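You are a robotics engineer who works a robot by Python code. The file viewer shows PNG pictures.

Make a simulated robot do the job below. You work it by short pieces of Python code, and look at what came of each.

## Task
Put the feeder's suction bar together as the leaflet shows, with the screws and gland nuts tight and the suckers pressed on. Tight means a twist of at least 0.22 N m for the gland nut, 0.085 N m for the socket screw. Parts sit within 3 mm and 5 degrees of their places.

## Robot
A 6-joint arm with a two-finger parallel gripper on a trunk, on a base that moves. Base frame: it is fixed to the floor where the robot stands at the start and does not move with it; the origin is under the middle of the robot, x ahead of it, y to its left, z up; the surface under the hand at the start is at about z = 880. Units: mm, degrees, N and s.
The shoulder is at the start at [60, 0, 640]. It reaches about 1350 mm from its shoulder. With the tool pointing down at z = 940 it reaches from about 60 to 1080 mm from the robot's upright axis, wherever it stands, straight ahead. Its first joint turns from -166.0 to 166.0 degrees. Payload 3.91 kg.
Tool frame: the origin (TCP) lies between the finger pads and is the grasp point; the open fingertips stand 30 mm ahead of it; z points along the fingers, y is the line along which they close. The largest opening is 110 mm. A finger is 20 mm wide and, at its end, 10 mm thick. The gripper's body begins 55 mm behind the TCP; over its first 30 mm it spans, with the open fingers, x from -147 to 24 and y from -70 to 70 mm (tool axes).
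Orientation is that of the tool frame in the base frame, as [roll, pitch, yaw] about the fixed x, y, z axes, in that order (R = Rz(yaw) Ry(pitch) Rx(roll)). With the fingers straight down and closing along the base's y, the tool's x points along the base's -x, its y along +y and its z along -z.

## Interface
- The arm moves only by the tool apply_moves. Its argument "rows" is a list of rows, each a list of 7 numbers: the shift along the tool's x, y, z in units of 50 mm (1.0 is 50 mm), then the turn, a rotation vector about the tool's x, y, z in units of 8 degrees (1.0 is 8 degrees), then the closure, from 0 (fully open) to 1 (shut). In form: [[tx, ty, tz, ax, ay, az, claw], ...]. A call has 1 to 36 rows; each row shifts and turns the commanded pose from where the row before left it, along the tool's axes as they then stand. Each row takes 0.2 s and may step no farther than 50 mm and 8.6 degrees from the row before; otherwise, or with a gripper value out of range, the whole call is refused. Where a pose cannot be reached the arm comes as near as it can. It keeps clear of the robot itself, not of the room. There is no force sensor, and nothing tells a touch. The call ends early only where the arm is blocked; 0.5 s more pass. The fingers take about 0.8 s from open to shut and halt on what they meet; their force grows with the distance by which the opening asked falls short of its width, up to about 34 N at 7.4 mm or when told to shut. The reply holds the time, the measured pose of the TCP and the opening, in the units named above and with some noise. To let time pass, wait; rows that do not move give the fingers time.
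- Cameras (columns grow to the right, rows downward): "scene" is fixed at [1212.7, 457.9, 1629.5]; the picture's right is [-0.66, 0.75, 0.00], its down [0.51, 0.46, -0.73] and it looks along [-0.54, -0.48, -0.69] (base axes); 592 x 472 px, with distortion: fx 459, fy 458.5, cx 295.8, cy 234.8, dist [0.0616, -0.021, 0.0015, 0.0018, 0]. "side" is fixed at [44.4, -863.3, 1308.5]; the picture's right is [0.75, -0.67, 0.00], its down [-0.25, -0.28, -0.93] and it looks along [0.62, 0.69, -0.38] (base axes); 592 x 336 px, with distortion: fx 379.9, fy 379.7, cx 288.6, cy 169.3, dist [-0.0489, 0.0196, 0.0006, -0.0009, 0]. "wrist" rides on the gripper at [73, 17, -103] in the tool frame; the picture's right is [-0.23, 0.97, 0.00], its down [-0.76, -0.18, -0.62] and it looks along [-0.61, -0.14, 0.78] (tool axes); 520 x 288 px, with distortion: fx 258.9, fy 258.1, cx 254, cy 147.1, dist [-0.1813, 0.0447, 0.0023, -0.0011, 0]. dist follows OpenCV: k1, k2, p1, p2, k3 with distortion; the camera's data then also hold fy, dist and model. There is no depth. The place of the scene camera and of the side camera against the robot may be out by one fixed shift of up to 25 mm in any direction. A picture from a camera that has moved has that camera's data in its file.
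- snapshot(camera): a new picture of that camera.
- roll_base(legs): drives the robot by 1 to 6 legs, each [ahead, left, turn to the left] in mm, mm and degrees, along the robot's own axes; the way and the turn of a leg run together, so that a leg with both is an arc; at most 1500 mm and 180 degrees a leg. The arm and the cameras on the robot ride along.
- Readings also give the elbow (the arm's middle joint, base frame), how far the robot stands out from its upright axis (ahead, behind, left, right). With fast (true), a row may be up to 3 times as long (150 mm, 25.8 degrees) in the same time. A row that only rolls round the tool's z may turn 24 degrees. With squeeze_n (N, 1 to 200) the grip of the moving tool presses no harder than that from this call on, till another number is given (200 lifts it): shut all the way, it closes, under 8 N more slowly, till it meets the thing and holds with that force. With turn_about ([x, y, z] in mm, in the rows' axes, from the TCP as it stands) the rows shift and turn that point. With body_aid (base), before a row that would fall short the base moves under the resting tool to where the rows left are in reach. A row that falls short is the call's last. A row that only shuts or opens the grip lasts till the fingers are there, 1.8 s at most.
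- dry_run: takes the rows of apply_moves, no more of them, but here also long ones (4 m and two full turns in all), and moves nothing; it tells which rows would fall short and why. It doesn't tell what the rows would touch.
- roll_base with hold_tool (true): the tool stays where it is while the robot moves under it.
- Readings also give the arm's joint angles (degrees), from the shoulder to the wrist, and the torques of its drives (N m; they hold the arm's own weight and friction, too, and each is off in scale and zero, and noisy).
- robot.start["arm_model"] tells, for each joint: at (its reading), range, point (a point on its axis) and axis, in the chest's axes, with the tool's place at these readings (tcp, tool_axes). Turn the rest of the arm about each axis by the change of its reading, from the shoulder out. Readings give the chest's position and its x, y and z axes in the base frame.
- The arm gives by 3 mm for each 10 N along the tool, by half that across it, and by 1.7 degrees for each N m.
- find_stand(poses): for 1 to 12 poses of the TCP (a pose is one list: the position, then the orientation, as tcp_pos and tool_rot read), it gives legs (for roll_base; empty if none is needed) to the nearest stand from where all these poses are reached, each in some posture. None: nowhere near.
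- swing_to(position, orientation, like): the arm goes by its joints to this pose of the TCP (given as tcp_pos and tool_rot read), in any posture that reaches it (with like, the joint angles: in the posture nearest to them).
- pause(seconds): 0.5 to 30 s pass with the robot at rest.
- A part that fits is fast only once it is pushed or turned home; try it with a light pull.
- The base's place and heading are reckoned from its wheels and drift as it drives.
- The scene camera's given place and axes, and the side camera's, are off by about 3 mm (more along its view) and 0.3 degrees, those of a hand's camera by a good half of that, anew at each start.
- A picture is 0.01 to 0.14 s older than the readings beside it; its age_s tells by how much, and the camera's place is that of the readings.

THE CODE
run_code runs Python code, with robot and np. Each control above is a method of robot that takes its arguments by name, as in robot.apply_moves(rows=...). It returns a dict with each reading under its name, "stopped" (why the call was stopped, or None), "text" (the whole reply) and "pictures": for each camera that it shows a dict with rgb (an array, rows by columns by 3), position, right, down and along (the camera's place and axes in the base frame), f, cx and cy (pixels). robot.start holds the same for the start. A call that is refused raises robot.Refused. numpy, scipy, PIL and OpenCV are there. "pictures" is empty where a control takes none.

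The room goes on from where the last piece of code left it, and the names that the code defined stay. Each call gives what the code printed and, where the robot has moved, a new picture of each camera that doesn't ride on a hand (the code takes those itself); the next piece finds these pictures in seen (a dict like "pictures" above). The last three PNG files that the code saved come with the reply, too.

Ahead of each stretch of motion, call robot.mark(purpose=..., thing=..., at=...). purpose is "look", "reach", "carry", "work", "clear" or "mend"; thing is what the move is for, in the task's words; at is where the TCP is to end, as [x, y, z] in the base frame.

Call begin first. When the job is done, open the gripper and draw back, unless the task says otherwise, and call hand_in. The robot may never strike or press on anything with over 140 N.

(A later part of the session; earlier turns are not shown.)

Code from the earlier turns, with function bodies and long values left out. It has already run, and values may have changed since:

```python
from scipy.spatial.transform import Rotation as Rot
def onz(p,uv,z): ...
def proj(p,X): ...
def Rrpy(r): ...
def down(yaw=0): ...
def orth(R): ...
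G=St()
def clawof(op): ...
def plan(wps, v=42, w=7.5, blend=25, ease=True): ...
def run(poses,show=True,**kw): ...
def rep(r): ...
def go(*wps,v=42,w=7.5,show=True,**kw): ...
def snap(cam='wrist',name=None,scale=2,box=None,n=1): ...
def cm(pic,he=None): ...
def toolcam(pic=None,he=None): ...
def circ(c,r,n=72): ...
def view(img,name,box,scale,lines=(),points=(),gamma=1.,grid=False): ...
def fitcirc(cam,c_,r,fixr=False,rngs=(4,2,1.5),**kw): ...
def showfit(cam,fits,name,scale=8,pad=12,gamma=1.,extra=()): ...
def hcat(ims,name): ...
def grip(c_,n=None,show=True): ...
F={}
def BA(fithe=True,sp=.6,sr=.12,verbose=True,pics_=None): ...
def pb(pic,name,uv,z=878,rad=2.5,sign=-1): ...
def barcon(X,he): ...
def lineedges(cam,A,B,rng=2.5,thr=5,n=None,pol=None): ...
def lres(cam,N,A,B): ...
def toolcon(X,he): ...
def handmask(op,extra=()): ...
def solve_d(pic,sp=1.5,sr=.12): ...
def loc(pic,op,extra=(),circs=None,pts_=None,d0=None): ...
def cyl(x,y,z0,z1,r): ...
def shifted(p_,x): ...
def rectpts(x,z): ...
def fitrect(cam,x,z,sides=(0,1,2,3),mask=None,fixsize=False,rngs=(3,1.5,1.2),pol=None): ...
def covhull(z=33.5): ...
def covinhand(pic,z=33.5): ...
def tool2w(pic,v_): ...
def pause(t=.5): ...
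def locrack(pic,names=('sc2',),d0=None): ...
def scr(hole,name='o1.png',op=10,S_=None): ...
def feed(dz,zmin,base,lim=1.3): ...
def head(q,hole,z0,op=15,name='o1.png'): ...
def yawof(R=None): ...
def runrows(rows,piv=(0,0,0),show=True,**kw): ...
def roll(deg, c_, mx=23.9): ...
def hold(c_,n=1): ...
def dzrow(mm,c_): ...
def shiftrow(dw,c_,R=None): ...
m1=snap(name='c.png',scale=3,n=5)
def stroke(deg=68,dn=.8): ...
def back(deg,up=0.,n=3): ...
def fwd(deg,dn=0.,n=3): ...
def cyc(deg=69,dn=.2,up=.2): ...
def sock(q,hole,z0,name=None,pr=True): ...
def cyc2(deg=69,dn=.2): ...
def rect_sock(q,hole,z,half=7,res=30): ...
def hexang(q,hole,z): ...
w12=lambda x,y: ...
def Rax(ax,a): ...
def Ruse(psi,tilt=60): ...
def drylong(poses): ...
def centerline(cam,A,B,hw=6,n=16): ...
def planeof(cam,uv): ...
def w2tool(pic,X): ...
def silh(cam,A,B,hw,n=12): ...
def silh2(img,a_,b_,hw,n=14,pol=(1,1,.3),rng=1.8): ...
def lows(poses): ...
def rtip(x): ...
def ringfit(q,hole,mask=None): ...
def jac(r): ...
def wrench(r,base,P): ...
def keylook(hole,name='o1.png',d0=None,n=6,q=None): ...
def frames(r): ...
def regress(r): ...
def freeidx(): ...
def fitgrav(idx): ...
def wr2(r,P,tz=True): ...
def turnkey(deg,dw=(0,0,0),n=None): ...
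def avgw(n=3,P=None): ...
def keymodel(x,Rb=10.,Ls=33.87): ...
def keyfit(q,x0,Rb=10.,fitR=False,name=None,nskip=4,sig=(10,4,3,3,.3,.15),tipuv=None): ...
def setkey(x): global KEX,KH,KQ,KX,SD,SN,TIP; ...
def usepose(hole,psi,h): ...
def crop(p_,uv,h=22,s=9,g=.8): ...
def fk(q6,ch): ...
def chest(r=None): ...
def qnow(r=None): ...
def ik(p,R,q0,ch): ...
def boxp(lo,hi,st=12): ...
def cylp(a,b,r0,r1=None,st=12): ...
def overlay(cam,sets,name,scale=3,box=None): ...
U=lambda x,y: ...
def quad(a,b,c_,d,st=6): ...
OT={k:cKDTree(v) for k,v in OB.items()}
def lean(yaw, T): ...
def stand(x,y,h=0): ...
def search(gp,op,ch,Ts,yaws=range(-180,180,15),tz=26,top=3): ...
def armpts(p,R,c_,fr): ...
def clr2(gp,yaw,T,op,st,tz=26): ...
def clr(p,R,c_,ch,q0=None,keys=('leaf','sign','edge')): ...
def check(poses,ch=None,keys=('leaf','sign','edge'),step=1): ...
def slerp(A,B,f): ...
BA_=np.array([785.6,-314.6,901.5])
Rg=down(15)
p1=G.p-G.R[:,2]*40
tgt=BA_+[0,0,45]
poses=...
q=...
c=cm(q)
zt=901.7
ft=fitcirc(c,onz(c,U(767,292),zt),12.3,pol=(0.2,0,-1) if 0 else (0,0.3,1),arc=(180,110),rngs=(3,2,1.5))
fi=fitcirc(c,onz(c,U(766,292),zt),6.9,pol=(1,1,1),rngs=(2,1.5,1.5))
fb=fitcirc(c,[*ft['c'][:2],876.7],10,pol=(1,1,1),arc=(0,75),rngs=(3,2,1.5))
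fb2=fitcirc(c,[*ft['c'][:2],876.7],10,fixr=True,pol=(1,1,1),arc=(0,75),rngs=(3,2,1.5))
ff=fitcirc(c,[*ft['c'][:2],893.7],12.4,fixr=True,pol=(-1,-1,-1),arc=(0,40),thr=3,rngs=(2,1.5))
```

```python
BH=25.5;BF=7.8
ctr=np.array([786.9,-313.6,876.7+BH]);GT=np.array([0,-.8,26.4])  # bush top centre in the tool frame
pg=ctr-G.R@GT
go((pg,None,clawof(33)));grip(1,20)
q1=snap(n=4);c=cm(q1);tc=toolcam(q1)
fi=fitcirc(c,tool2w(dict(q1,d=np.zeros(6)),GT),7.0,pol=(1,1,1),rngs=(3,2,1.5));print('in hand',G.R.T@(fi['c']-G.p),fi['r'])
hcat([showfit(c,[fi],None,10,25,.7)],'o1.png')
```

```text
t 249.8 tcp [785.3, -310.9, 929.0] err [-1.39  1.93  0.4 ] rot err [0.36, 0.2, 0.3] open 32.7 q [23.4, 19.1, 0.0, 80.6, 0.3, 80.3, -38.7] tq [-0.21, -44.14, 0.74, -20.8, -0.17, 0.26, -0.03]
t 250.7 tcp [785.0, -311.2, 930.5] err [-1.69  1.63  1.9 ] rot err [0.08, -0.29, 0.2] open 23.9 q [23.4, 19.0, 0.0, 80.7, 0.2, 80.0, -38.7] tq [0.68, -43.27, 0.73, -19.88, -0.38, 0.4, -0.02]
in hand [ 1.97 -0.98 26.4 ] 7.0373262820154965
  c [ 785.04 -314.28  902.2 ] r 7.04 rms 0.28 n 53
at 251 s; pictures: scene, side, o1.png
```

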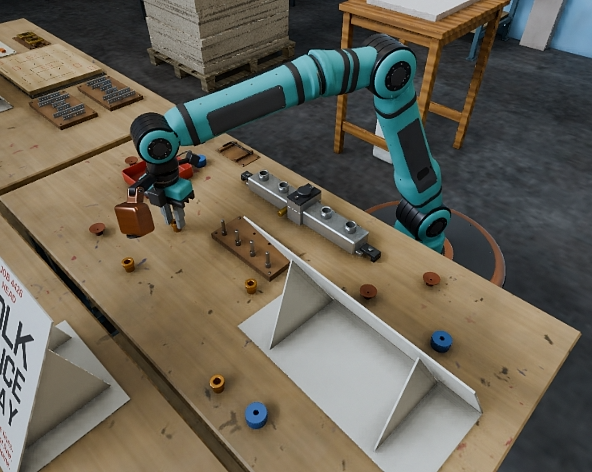

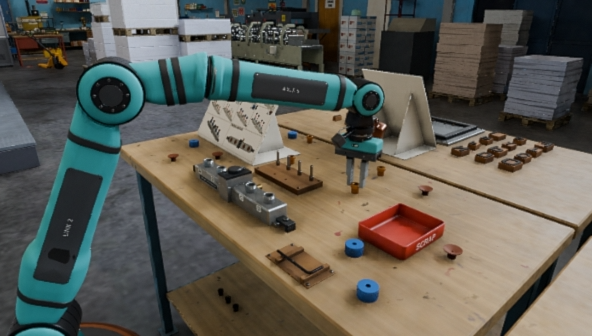

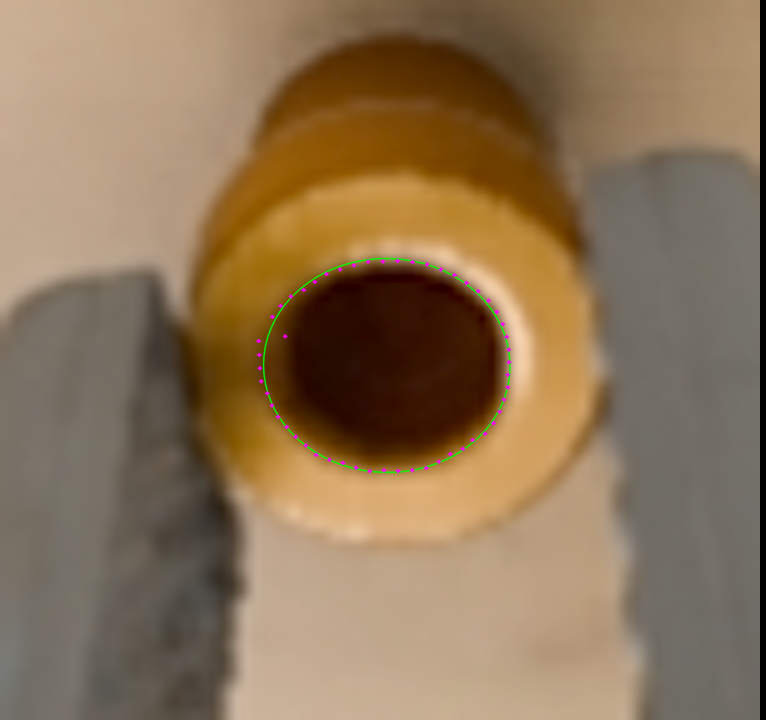

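```python
GT=np.array([1.5,-.8,27.2]);DB=np.array([.5,-.8,-.3])
Rp=down(5);B=F['b4']['c'];ph=B+[0,0,4.5+BH]-Rp@GT-DB
poses=plan([(G.p+[0,0,30],None,None),(G.p+[-40,15,85],None,None),(ph+[20,-25,28],Rp,None),(ph+[0,0,10],Rp,None),(ph,Rp,None)])
if check(poses)>25:
    robot.mark(purpose='carry',thing='bush',at=(ph-[0,0,22]).tolist())
    r=run(poses);q=snap(name='o1.png',scale=3,n=6);print(wr2(r,G.p+G.R@GT))
    view(q['rgb'],'o2.png',(215,45,300,140),9,gamma=.7)
```

```text
13 rows; nearest (58, 'leaf', 'orange', 8) lowest (125, 'servo', 0) q min [-3, -10, 78, 0, 82, -38] max [23, 19, 109, 0, 87, -2]
t 254.3 tcp [544.2, 28.0, 991.1] err [-3.47  1.46 -0.65] rot err [0.17, 0.32, 0.4] open 23.9 q [-3.2, -10.7, 0.0, 109.0, 0.1, 81.9, -2.2] tq [0.16, -11.48, 0.89, -20.25, -0.35, 0.2, 0.02]
[-0.37  0.4   0.74  0.04]
at 254 s; pictures: scene, side, o1.png, o2.png
```

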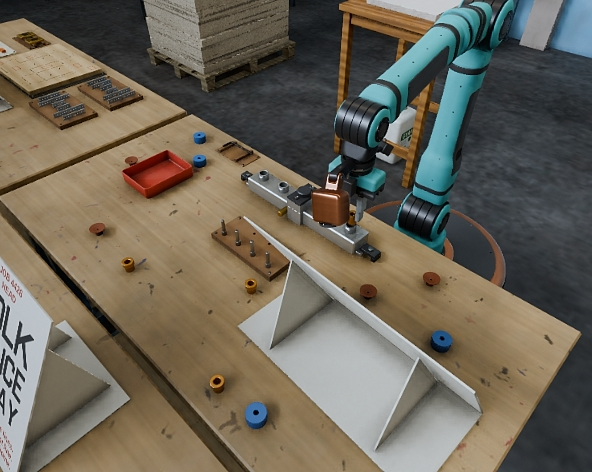

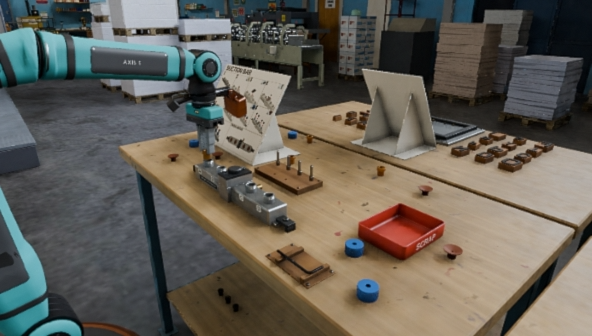

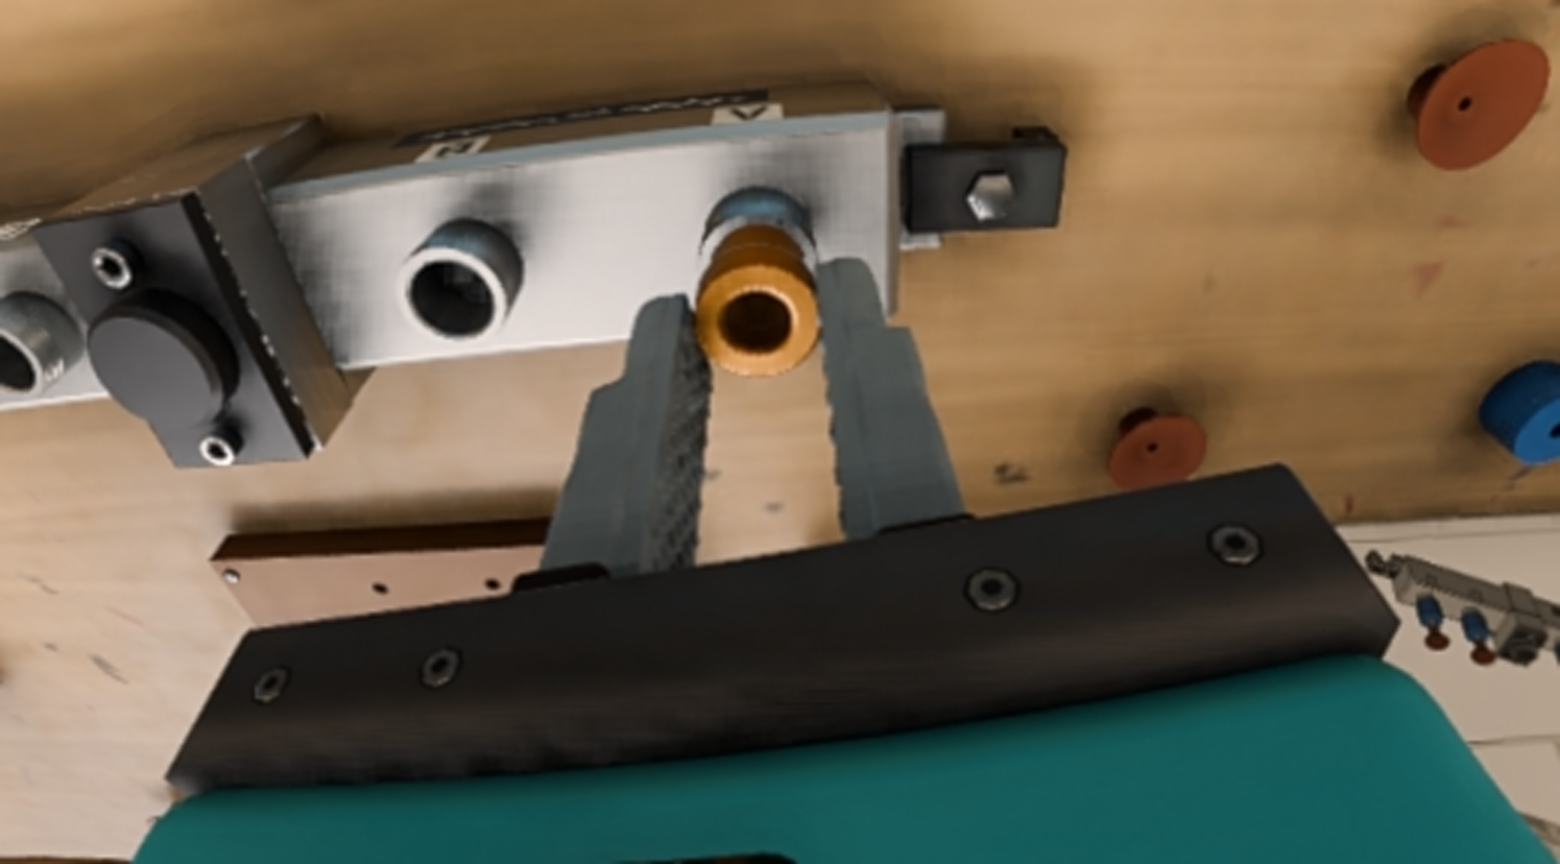

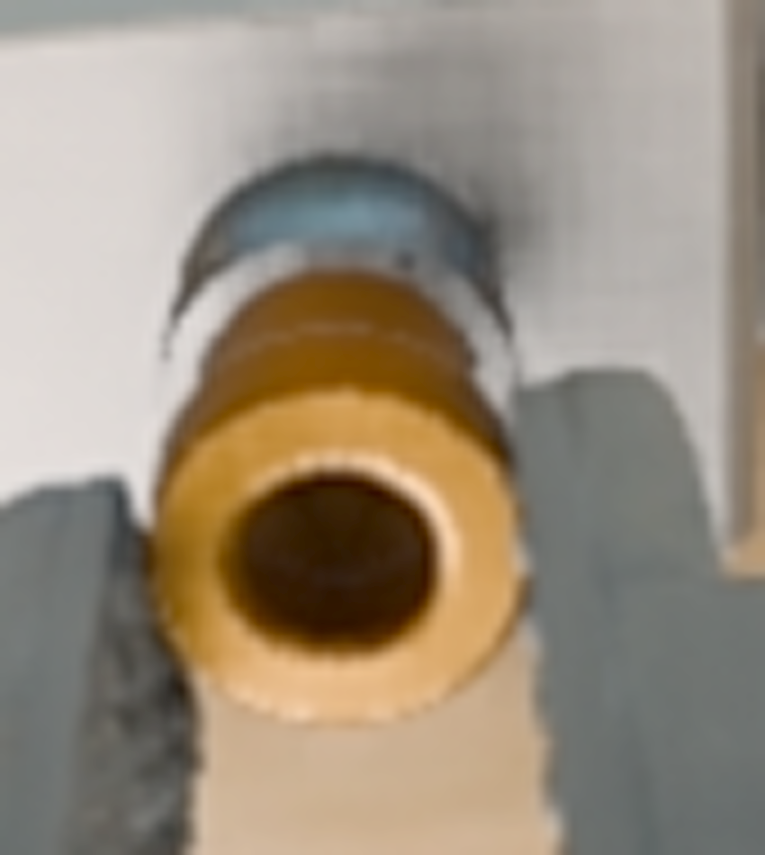

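```python
BX=[cyl(GT[0],GT[1],GT[2],GT[2]+8,13),cyl(GT[0],GT[1],GT[2],GT[2]+BH,10.5)]
loc(q,24,BX,circs=['b2','b3','r1','r2','db','dt'],pts_=[],d0=[0]*6);c=cm(q);mk=handmask(24,BX)
fo=fitcirc(c,F['b3']['c'],14,pol=(-1,-1,-1),arc=(0,60));print('b3 outer',fo['c']-F['b3']['c'],fo['r'])
for z in(918,920,922):
    f3=fitcirc(c,[*F['b3']['c'][:2],z],14,fixr=True,pol=(1,1,1),arc=(0,75));f4=fitcirc(c,[*F['b4']['c'][:2],z],14,fixr=True,pol=(1,1,1),arc=(0,75));print(z,f3['c']-F['b3']['c'],f4['c']-F['b4']['c'])
top=tool2w(q,GT);fi=fitcirc(c,top,7.0,pol=(1,1,1),rngs=(3,2,1.5));fb=fitcirc(c,top-[0,0,BH],9.95,fixr=True,pol=(.3,1,1),arc=(0,55),rngs=(2,1.5));
f4o=fitcirc(c,F['b4']['c'],14,fixr=True,pol=(-1,-1,-1),arc=(0,75))
print('bore',w2tool(q,fi['c']),'bottom',w2tool(q,fb['c']),'bottom-boss',fb['c']-F['b4']['c'],'top-boss',fi['c']-F['b4']['c'],'rim',f4o['c']-F['b4']['c'])
showfit(c,[fo,f3,f4,fi,fb,f4o],'o1.png',9,10,.7);
```

```text
loc 103 d [-2.33 -1.03 -0.74  0.1   0.11  0.42] tcp [545.35  25.51 991.01] cost 224.6 ['b2', 'b3', 'r1', 'r2', 'db', 'dt']
b3 outer [ 0.02 -0.28  0.  ] 13.48292865282684
918 [  0.01  -0.21 -16.19] [  0.25  -0.26 -16.25]
920 [ -0.73   0.58 -14.19] [ -0.42  -0.19 -14.25]
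922 [ -1.41   1.42 -12.19] [ -1.11  -0.05 -12.25]
bore [ 1.4  -1.03 27.2 ] bottom [ 1.26 -0.7  52.7 ] bottom-boss [-2.68 -0.03  4.06] top-boss [-2.74 -0.42 29.56] rim [ 0.63 -0.52  0.  ]
  c [543.34 -48.39 934.19] r 13.48 rms 0.15 n 27
  c [541.91 -46.69 922.  ] r 14.00 rms 0.32 n 34
  c [545.63  24.77 922.  ] r 14.00 rms 0.34 n 36
  c [544.    24.4  963.81] r 7.06 rms 0.18 n 52
  c [544.06  24.79 938.31] r 9.95 rms 0.14 n 20
  c [547.38  24.3  934.25] r 14.00 rms 0.34 n 28
at 254 s; pictures: o1.png
```

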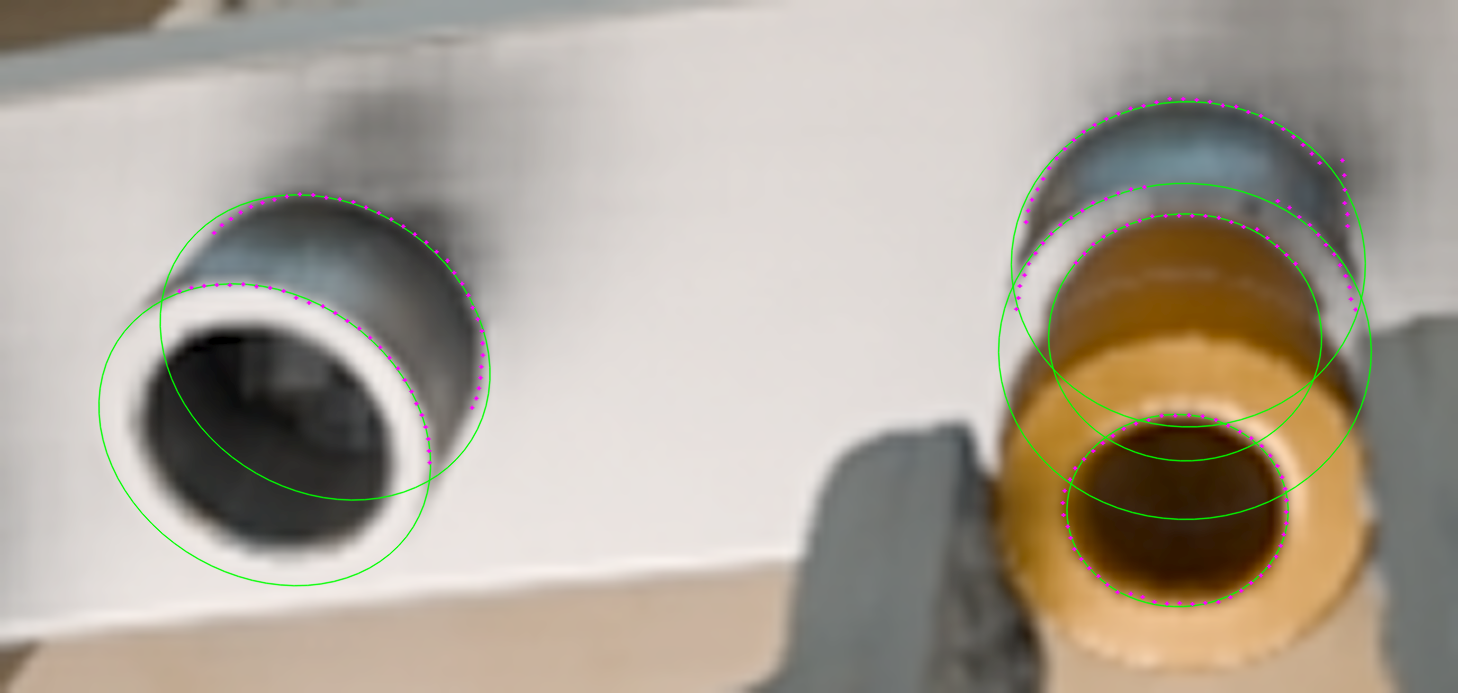

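```python
for b in('b1','b2','b3','b4'):
    F[b+'f']=dict(c=np.array([*F[b]['c'][:2],919.0]),r=13.5,pol=(1,1,1),arc=(0,65))
    F[b+'o']=dict(c=F[b]['c'].copy(),r=13.5,pol=(-1,-1,-1),arc=(0,60))
LM=['b1','b2','b3','b4','b1f','b2f','b3f','b4f','r1','r2','db','dt']
def bushlook(b,name='o1.png',q=None,d0=None):
    q=q or snap(n=5);ax=q['cmd'][1].T@[0,0,-1]
    ring=lambda s,r:GT+ax*s+(circ([0,0,0],r,16)@q['cmd'][1])
    BX=[np.vstack([ring(0,13),ring(8,13)]),np.vstack([ring(0,10.5),ring(BH,10.5)])]
    loc(q,24,BX,circs=[l for l in LM if l!=b],pts_=[],d0=G.lastd if d0 is None else d0);c=cm(q);G.lastd=q['d'].copy()
    top=tool2w(q,GT);fi=fitcirc(c,top,7.03,fixr=True,pol=(1,1,1),rngs=(3,2,1.5));fb=fitcirc(c,top-[0,0,BH],9.95,fixr=True,pol=(.3,1,1),arc=(0,55),rngs=(2,1.5))
    ff=fitcirc(c,F[b+'f']['c'],13.5,fixr=True,pol=(1,1,1),arc=(0,65),rngs=(2,1.5))
    print('bore in tool',w2tool(q,fi['c']),'bottom-boss',fb['c']-F[b]['c'],'top-boss',fi['c']-F[b]['c'],'foot seen off',(ff['c']-F[b]['c'])[:2])
    q['e']=fb['c']-F[b]['c'];q['et']=fi['c']-F[b]['c'];q['ef']=ff['c']-F[b+'f']['c']
    if name:
        uv=proj(c,top).ravel();box=(uv[0]-32,uv[1]-55,uv[0]+32,uv[1]+25);L_=[proj(c,circ(f['c'],f['r'])) for f in(fi,fb,ff,F[b],F[b+'o'])]
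        hcat([view(c['rgb'],None,box,9,L_,[fi['e'],fb['e'],ff['e']],.7),view(c['rgb'],None,box,9,gamma=.7)],name)
    return q
GT=np.array([1.35,-.8,27.2]);G.lastd=q['d'].copy()
r=go((G.p+[2.7,.1,-2.3],None,None));print(wr2(r,G.p+G.R@GT));q=bushlook('b4')
```

```text
t 255.0 tcp [548.0, 27.5, 988.0] err [-2.37  0.86 -1.45] rot err [0.17, 0.32, 0.4] open 23.9 q [-3.2, -10.4, 0.0, 108.9, 0.1, 81.6, -2.2] tq [-0.72, -12.35, 0.85, -21.21, -0.27, 0.22, 0.03]
[-0.29 -0.1  -0.87  0.04]
loc 104 d [-1.01 -0.99 -1.25 -0.11  0.17  0.18] tcp [549.36  25.66 988.2 ] cost 362.7 ['b3', 'b2f', 'b3f', 'b4f', 'r1', 'r2', 'db', 'dt']
bore in tool [ 1.4  -1.01 27.2 ] bottom-boss [-0.08  0.44  1.26] top-boss [ 1.23 -0.35 26.76] foot seen off [-0.09 -0.19]
at 255 s; pictures: scene, side, o1.png
```

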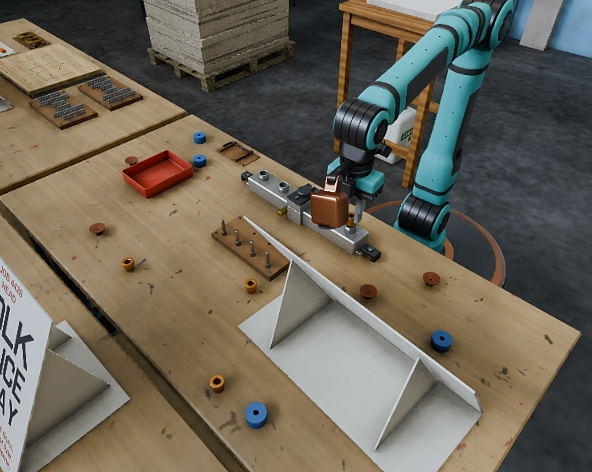

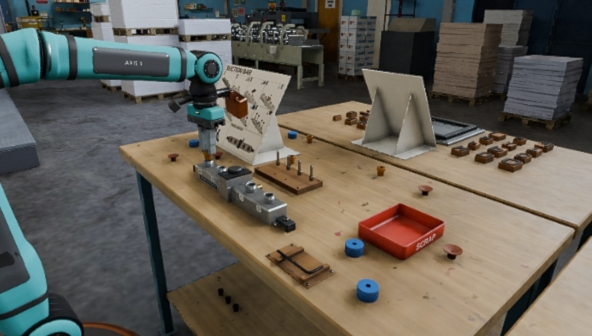

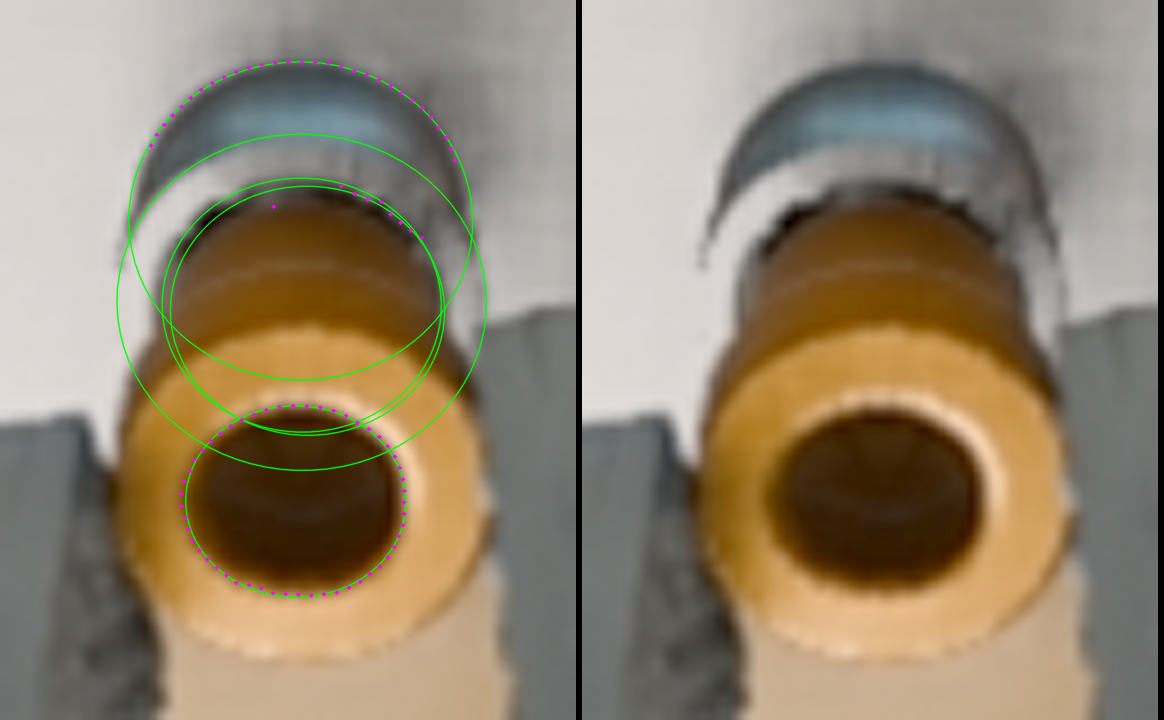

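```python
r=go((G.p+[-.9,0,-4],None,None));print(wr2(r,G.p+G.R@GT));q=bushlook('b4')
```

```text
t 255.4 tcp [545.9, 27.4, 985.6] err [-3.57  0.76  0.15] rot err [0.18, 0.22, 0.4] open 23.9 q [-3.2, -10.5, 0.0, 109.3, 0.1, 81.3, -2.3] tq [0.15, -12.31, 1.03, -19.51, -0.36, 0.69, -0.03]
[ 1.76  0.54  1.   -0.02]
loc 105 d [-0.35 -1.1  -1.51 -0.23 -0.    0.31] tcp [549.12  25.55 983.94] cost 388.1 ['b3', 'b2f', 'b3f', 'b4f', 'r1', 'r2', 'db', 'dt']
bore in tool [ 1.38 -1.02 27.2 ] bottom-boss [ 0.6  -0.26 -3.  ] top-boss [ 1.1  -0.52 22.5 ] foot seen off [-0.02 -0.16]
at 255 s; pictures: scene, side, o1.png
```

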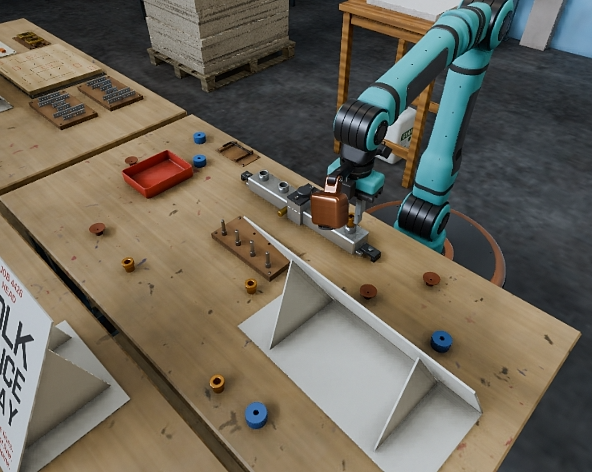

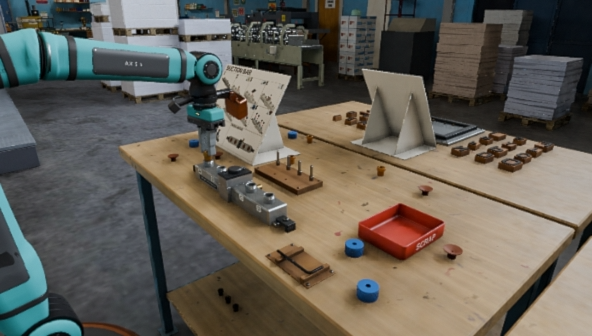

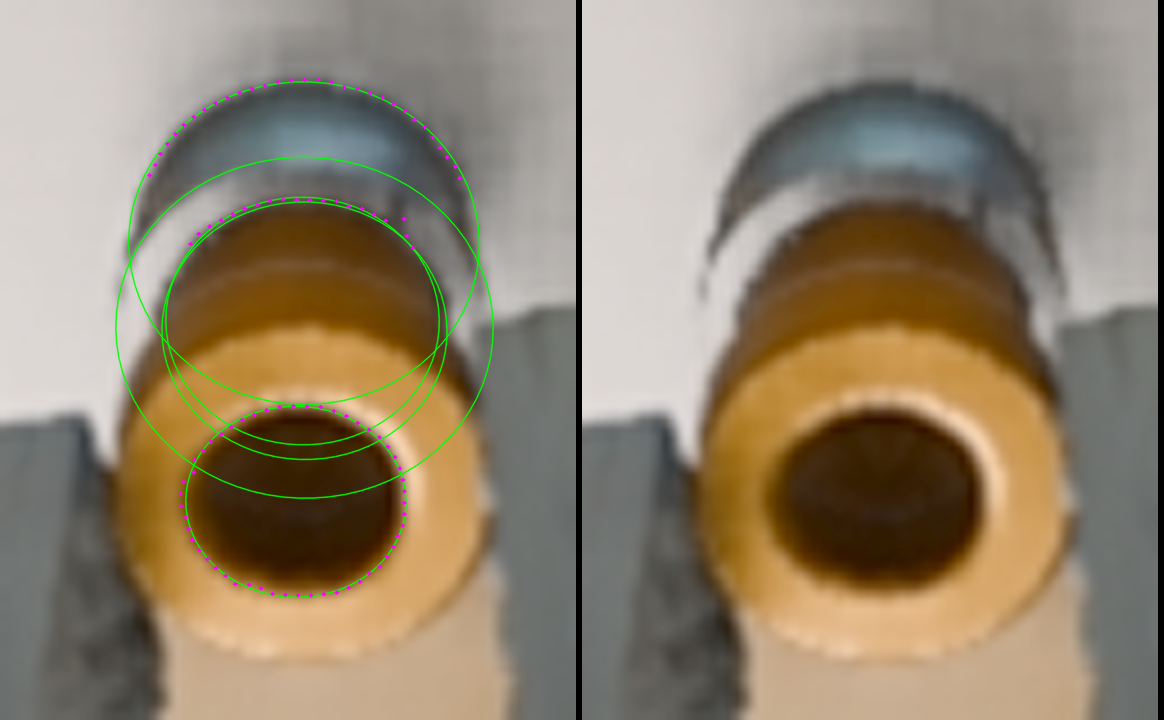

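```python
r=go((G.p+[.2,0,-3],None,None));w_=wr2(r,G.p+G.R@GT);print(w_)
if w_[2]<4:
    r=go((G.p+[0,0,-9],None,None));w_=wr2(r,G.p+G.R@GT);print(w_)
q=bushlook('b4')
```

```text
t 256.0 tcp [547.5, 27.3, 981.8] err [-2.17  0.66 -0.65] rot err [0.07, 0.31, 0.4] open 23.9 q [-3.3, -10.4, 0.0, 109.6, 0.0, 81.0, -2.1] tq [-1.77, -12.18, 0.57, -20.52, 0.08, 0.38, -0.03]
[ 0.49 -1.68 -0.   -0.02]
t 256.8 tcp [547.4, 27.9, 974.0] err [-2.27  1.26  0.55] rot err [0.17, 0.32, 0.4] open 23.4 q [-3.2, -10.2, 0.0, 110.4, 0.1, 80.0, -2.2] tq [-0.61, -12.89, 0.69, -20.85, -0.26, 0.26, -0.07]
[-0.05 -0.15 -0.62 -0.06]
loc 106 d [ 0.65 -1.19 -1.37 -0.11  0.    0.24] tcp [550.32  25.45 972.08] cost 307.5 ['b3', 'b3f', 'b4f', 'r1', 'r2', 'db', 'dt']
bore in tool [ 1.38 -1.02 27.2 ] bottom-boss [  3.65  -0.36 -14.87] top-boss [ 2.28 -0.57 10.63] foot seen off [ 0.01 -0.29]
at 257 s; pictures: scene, side, o1.png
```

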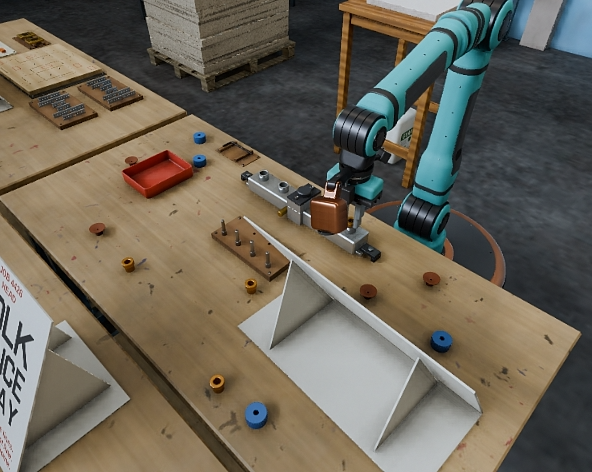

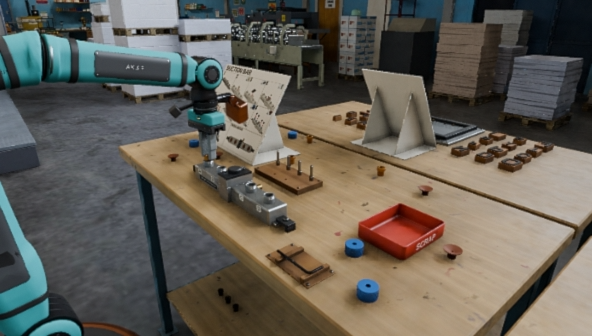

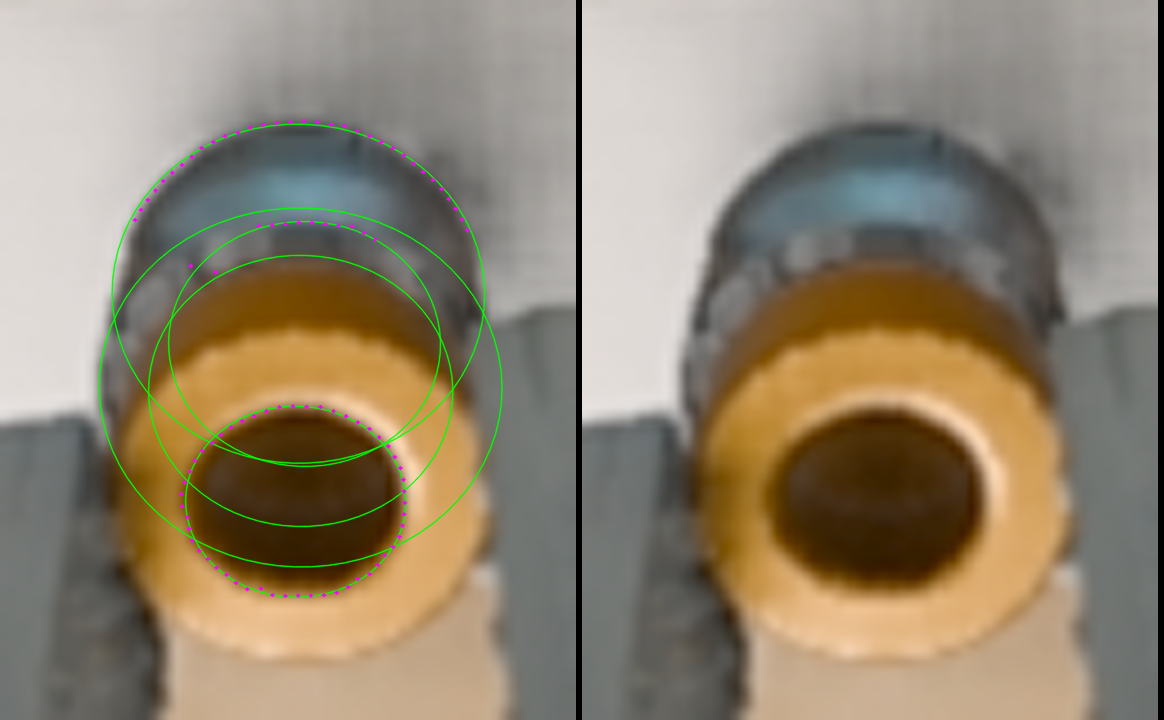

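```python
robot.mark(purpose='work',thing='bush',at=(G.p-[0,0,5]).tolist())
r=go((G.p+[0,0,-4.5],None,None));w_=wr2(r,G.p+G.R@GT);print(w_)
if w_[2]<3:
    r=go((G.p+[0,0,-2],None,None));w_=wr2(r,G.p+G.R@GT);print(w_)
q=bushlook('b4')
```

```text
t 257.3 tcp [547.3, 28.1, 970.5] err [-2.37  1.46  1.55] rot err [0.19, 0.12, 0.4] open 23.3 q [-3.2, -10.3, 0.0, 110.8, 0.1, 79.6, -2.2] tq [-0.52, -11.36, 0.89, -18.83, -0.19, 0.56, -0.05]
[ 1.21 -0.29  2.54 -0.04]
t 257.7 tcp [547.3, 28.1, 970.4] err [-2.37  1.46  3.45] rot err [0.19, 0.12, 0.4] open 23.3 q [-3.2, -10.3, 0.0, 110.8, 0.1, 79.5, -2.3] tq [-0.6, -8.6, 0.91, -15.21, -0.17, 0.92, -0.05]
[ 2.66 -0.25  8.52 -0.04]
loc 107 d [ 0.07 -1.22  1.54 -0.11 -0.03  0.19] tcp [549.75  25.43 968.49] cost 304.7 ['b3', 'b3f', 'b4f', 'r1', 'r2', 'db', 'dt']
bore in tool [ 1.41 -1.   27.2 ] bottom-boss [ -0.95  -3.43 -18.46] top-boss [ 1.7  -0.57  7.04] foot seen off [ 0.03 -0.24]
at 258 s; pictures: scene, side, o1.png
```

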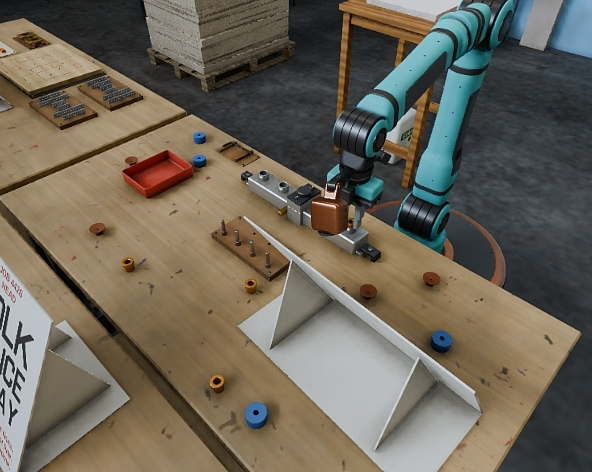

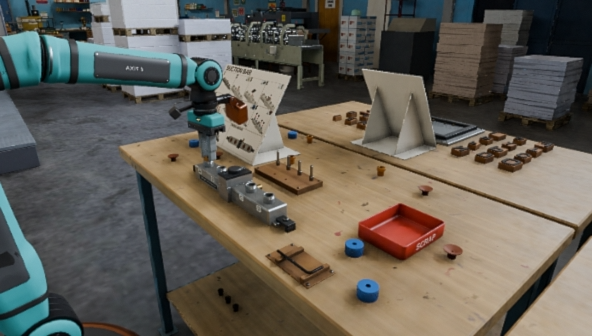

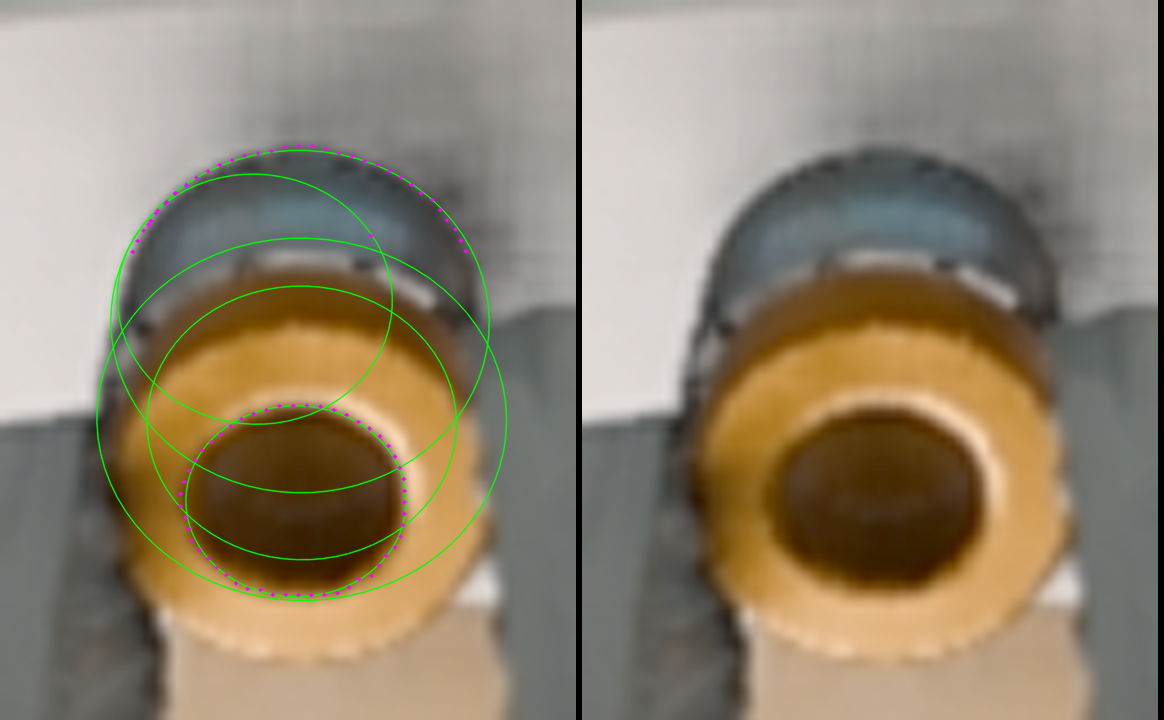

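```python
qs1=q
robot.mark(purpose='clear',thing='bush',at=(G.p+[0,0,48]).tolist())
runrows(hold(clawof(34))+dzrow(-16,clawof(36))+dzrow(-32,clawof(38)))
q=snap(name='o1.png',scale=3,n=6);qs2=q
loc(q,38,circs=['b2','b3','r1','r2','db','dt'],pts_=[],d0=[0]*6);c=cm(q)
for z in(941,942,943,944):
    f=fitcirc(c,[*F['b4']['c'][:2],z],7.03,pol=(1,1,1),rngs=(3,2,1.5));print(z,f['c']-F['b4']['c'],f['r'])
for b in('b3','b4'):
    ff=fitcirc(c,F[b+'f']['c'],13.5,fixr=True,pol=(1,1,1),arc=(0,65),rngs=(2,1.5));print(b,'foot',ff['c']-F[b+'f']['c'])
uv=proj(c,F['b4']['c']).ravel();view(c['rgb'],'o2.png',(uv[0]-30,uv[1]-30,uv[0]+30,uv[1]+30),12,gamma=.7);
```

```text
t 259.5 tcp [547.8, 27.1, 1016.7] err [-1.87  0.46  1.75] rot err [0.18, 0.22, 0.4] open 38.3 q [-3.2, -10.5, 0.0, 106.1, 0.1, 84.5, -2.3] tq [-1.09, -11.62, 0.82, -20.72, -0.34, 0.43, 0.01]
loc 108 d [-0.77 -1.11  0.99 -0.18  0.11  0.36] tcp [ 548.9    25.54 1015.95] cost 197.0 ['b2', 'b3', 'r1', 'r2', 'db', 'dt']
941 [ 0.65 -0.55  6.75] 6.882944029325351
942 [ 0.24 -0.5   7.75] 6.84934505431999
943 [-0.17 -0.42  8.75] 6.806669028915941
944 [-0.57 -0.36  9.75] 6.763629972010686
b3 foot [-0.7   0.55  0.  ]
b4 foot [-0.74 -0.31  0.  ]
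at 260 s; pictures: scene, side, o1.png, o2.png
```

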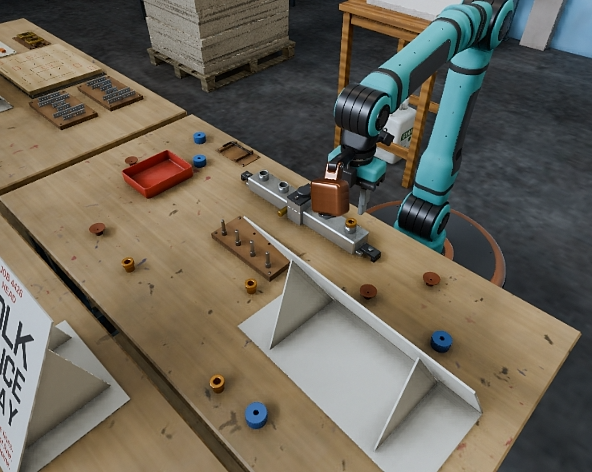

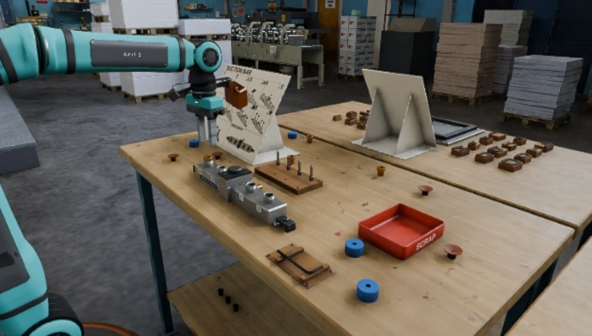

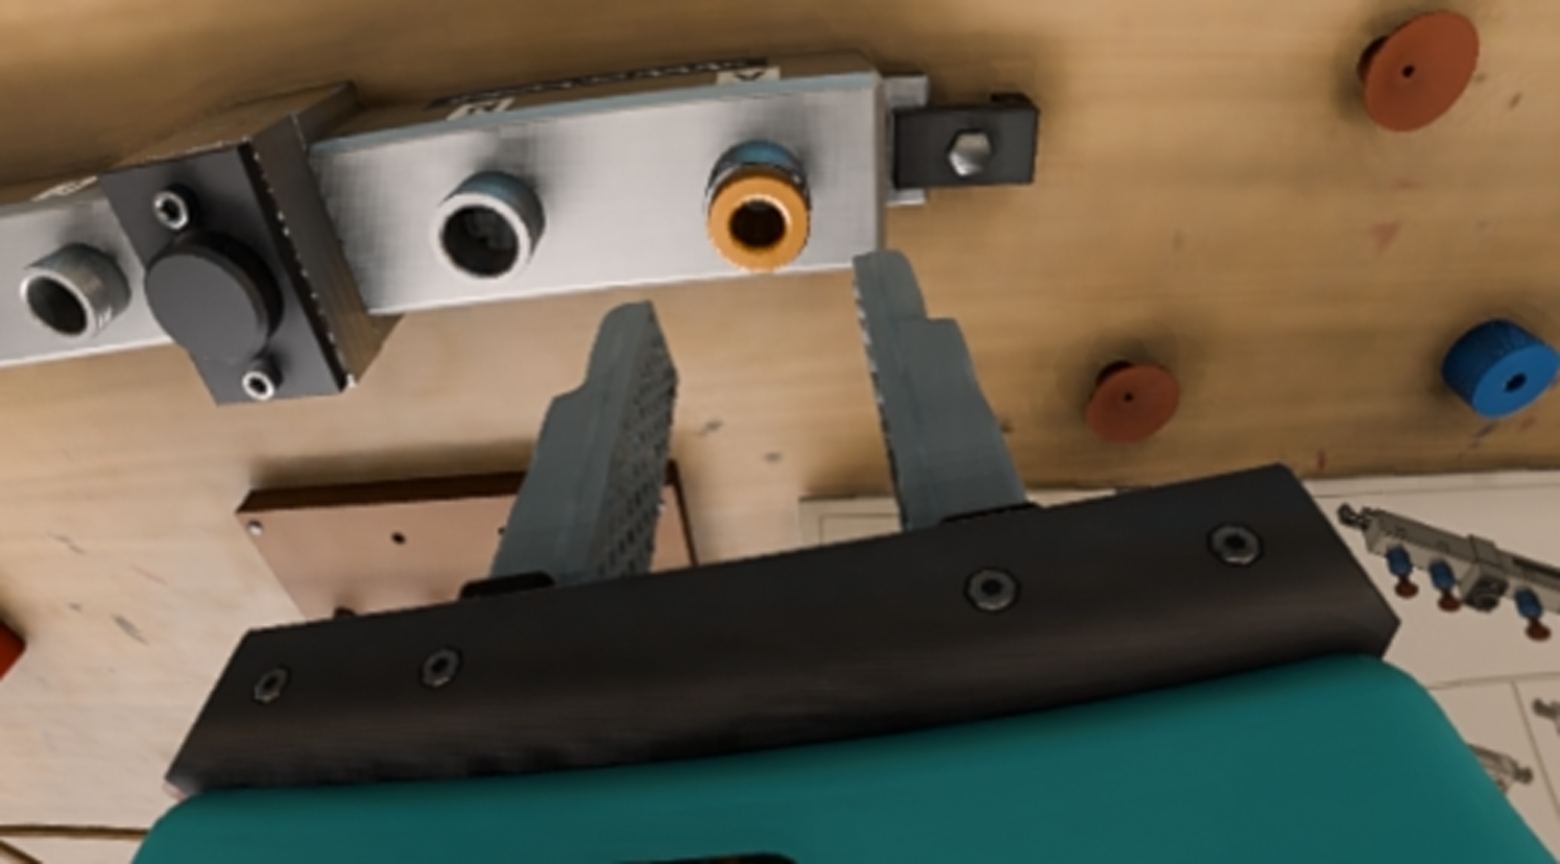

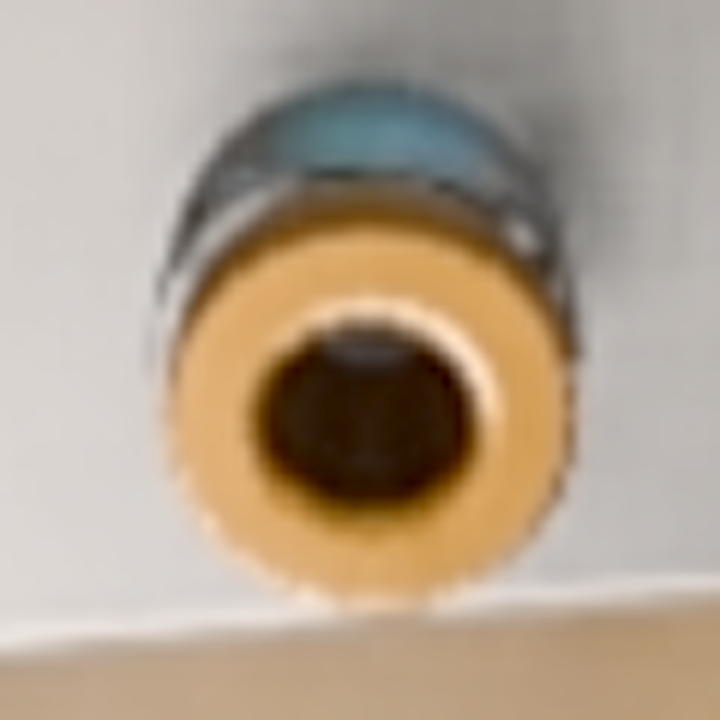

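```python
for b in('b1','b2','b3','b4'):
    F[b+'f']['c'][2]=917.4
    F['u'+b[1]]=dict(c=np.array([*F[b]['c'][:2],942.2])+[.1,-.35,0],r=6.9,pol=(1,1,1))
LM=['b1','b2','b3','u4','b1f','b2f','b3f','b4f','r1','r2','db','dt']
def meanread(n=6):
    rs=[robot.snapshot(camera='side') for i in range(n)]
    return np.mean([r['tcp_pos'] for r in rs],0),orth(np.mean([Rrpy(r['tool_rot']) for r in rs],0)),np.mean([r['robot x, y, heading'] for r in rs],0),np.mean([r['chest position'] for r in rs],0),np.mean([np.array(r['chest axes']).T for r in rs],0)
m0=meanread();print(m0)
robot.mark(purpose='reach',thing='bush',at=[935,-290,929])
r=robot.roll_base(legs=[[40,-350,0]]);G.r=r;print(r['text'])
m1=meanread();print(m1)
q=snap(name='o1.png',scale=3,n=6)
```

```text
Traceback (most recent call last):
  File "code129", line 8, in <module>
    m0=meanread();print(m0)
  File "code129", line 7, in meanread
    return np.mean([r['tcp_pos'] for r in rs],0),orth(np.mean([Rrpy(r['tool_rot']) for r in rs],0)),np.mean([r['robot x, y, heading'] for r in rs],0),np.mean([r['chest position'] for r in rs],0),np.mean([np.array(r['chest axes']).T for r in rs],0)
                    ~^^^^^^^^^^^
KeyError: 'tcp_pos'
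at 260 s; pictures: none, as the robot has not moved
```

```python
L0=[l[3] for l in G.log[-40:]]
print(np.mean([l['robot x, y, heading'] for l in L0],0),np.std([l['robot x, y, heading'] for l in L0],0),np.mean([l['chest position'] for l in L0],0),np.std([l['chest position'] for l in L0],0),np.mean([l['chest axes'] for l in L0],0)*57.3,np.std([l['chest axes'] for l in L0],0)*57.3)
r0=G.r
robot.mark(purpose='reach',thing='bush',at=[935,-290,929])
r=robot.roll_base(legs=[[40,-350,0]]);G.r=r;print(r['text'])
q=snap(name='o1.png',scale=3,n=6)
```

```text
[ 0.9 -1.1 -0.2] [0.02 0.   0.  ] [ 61.78  -0.69 639.46] [0.83 0.6  0.32] [[57.3   0.   -0.14]
 [ 0.   57.3   0.04]
 [ 0.14 -0.04 57.3 ]] [[0.   0.   0.04]
 [0.   0.   0.03]
 [0.04 0.03 0.  ]]
t: 261.9
tcp_pos: [587.9, -329.5, 1017.1]
tool_rot: [179.8, -0.2, -174.5]
opening: 38.3
joint angles: [-3.2, -10.5, 0.0, 106.1, 0.1, 84.5, -2.3]
joint torques: [0.19, -11.39, 0.74, -20.65, -0.34, 0.19, 0.01]
elbow: [35.8, -363.4, 1232.3]
robot x, y, heading: [35.3, -352.8, 0.1]
stands out: [697.0, 305.0, 305.0, 305.0]
chest position: [102.5, -356.2, 638.9]
chest axes: [[1.0, 0.0003, -0.0021], [-0.0003, 1.0, -0.0003], [0.0021, 0.0003, 1.0]]
at 262 s; pictures: scene, side, o1.png
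```

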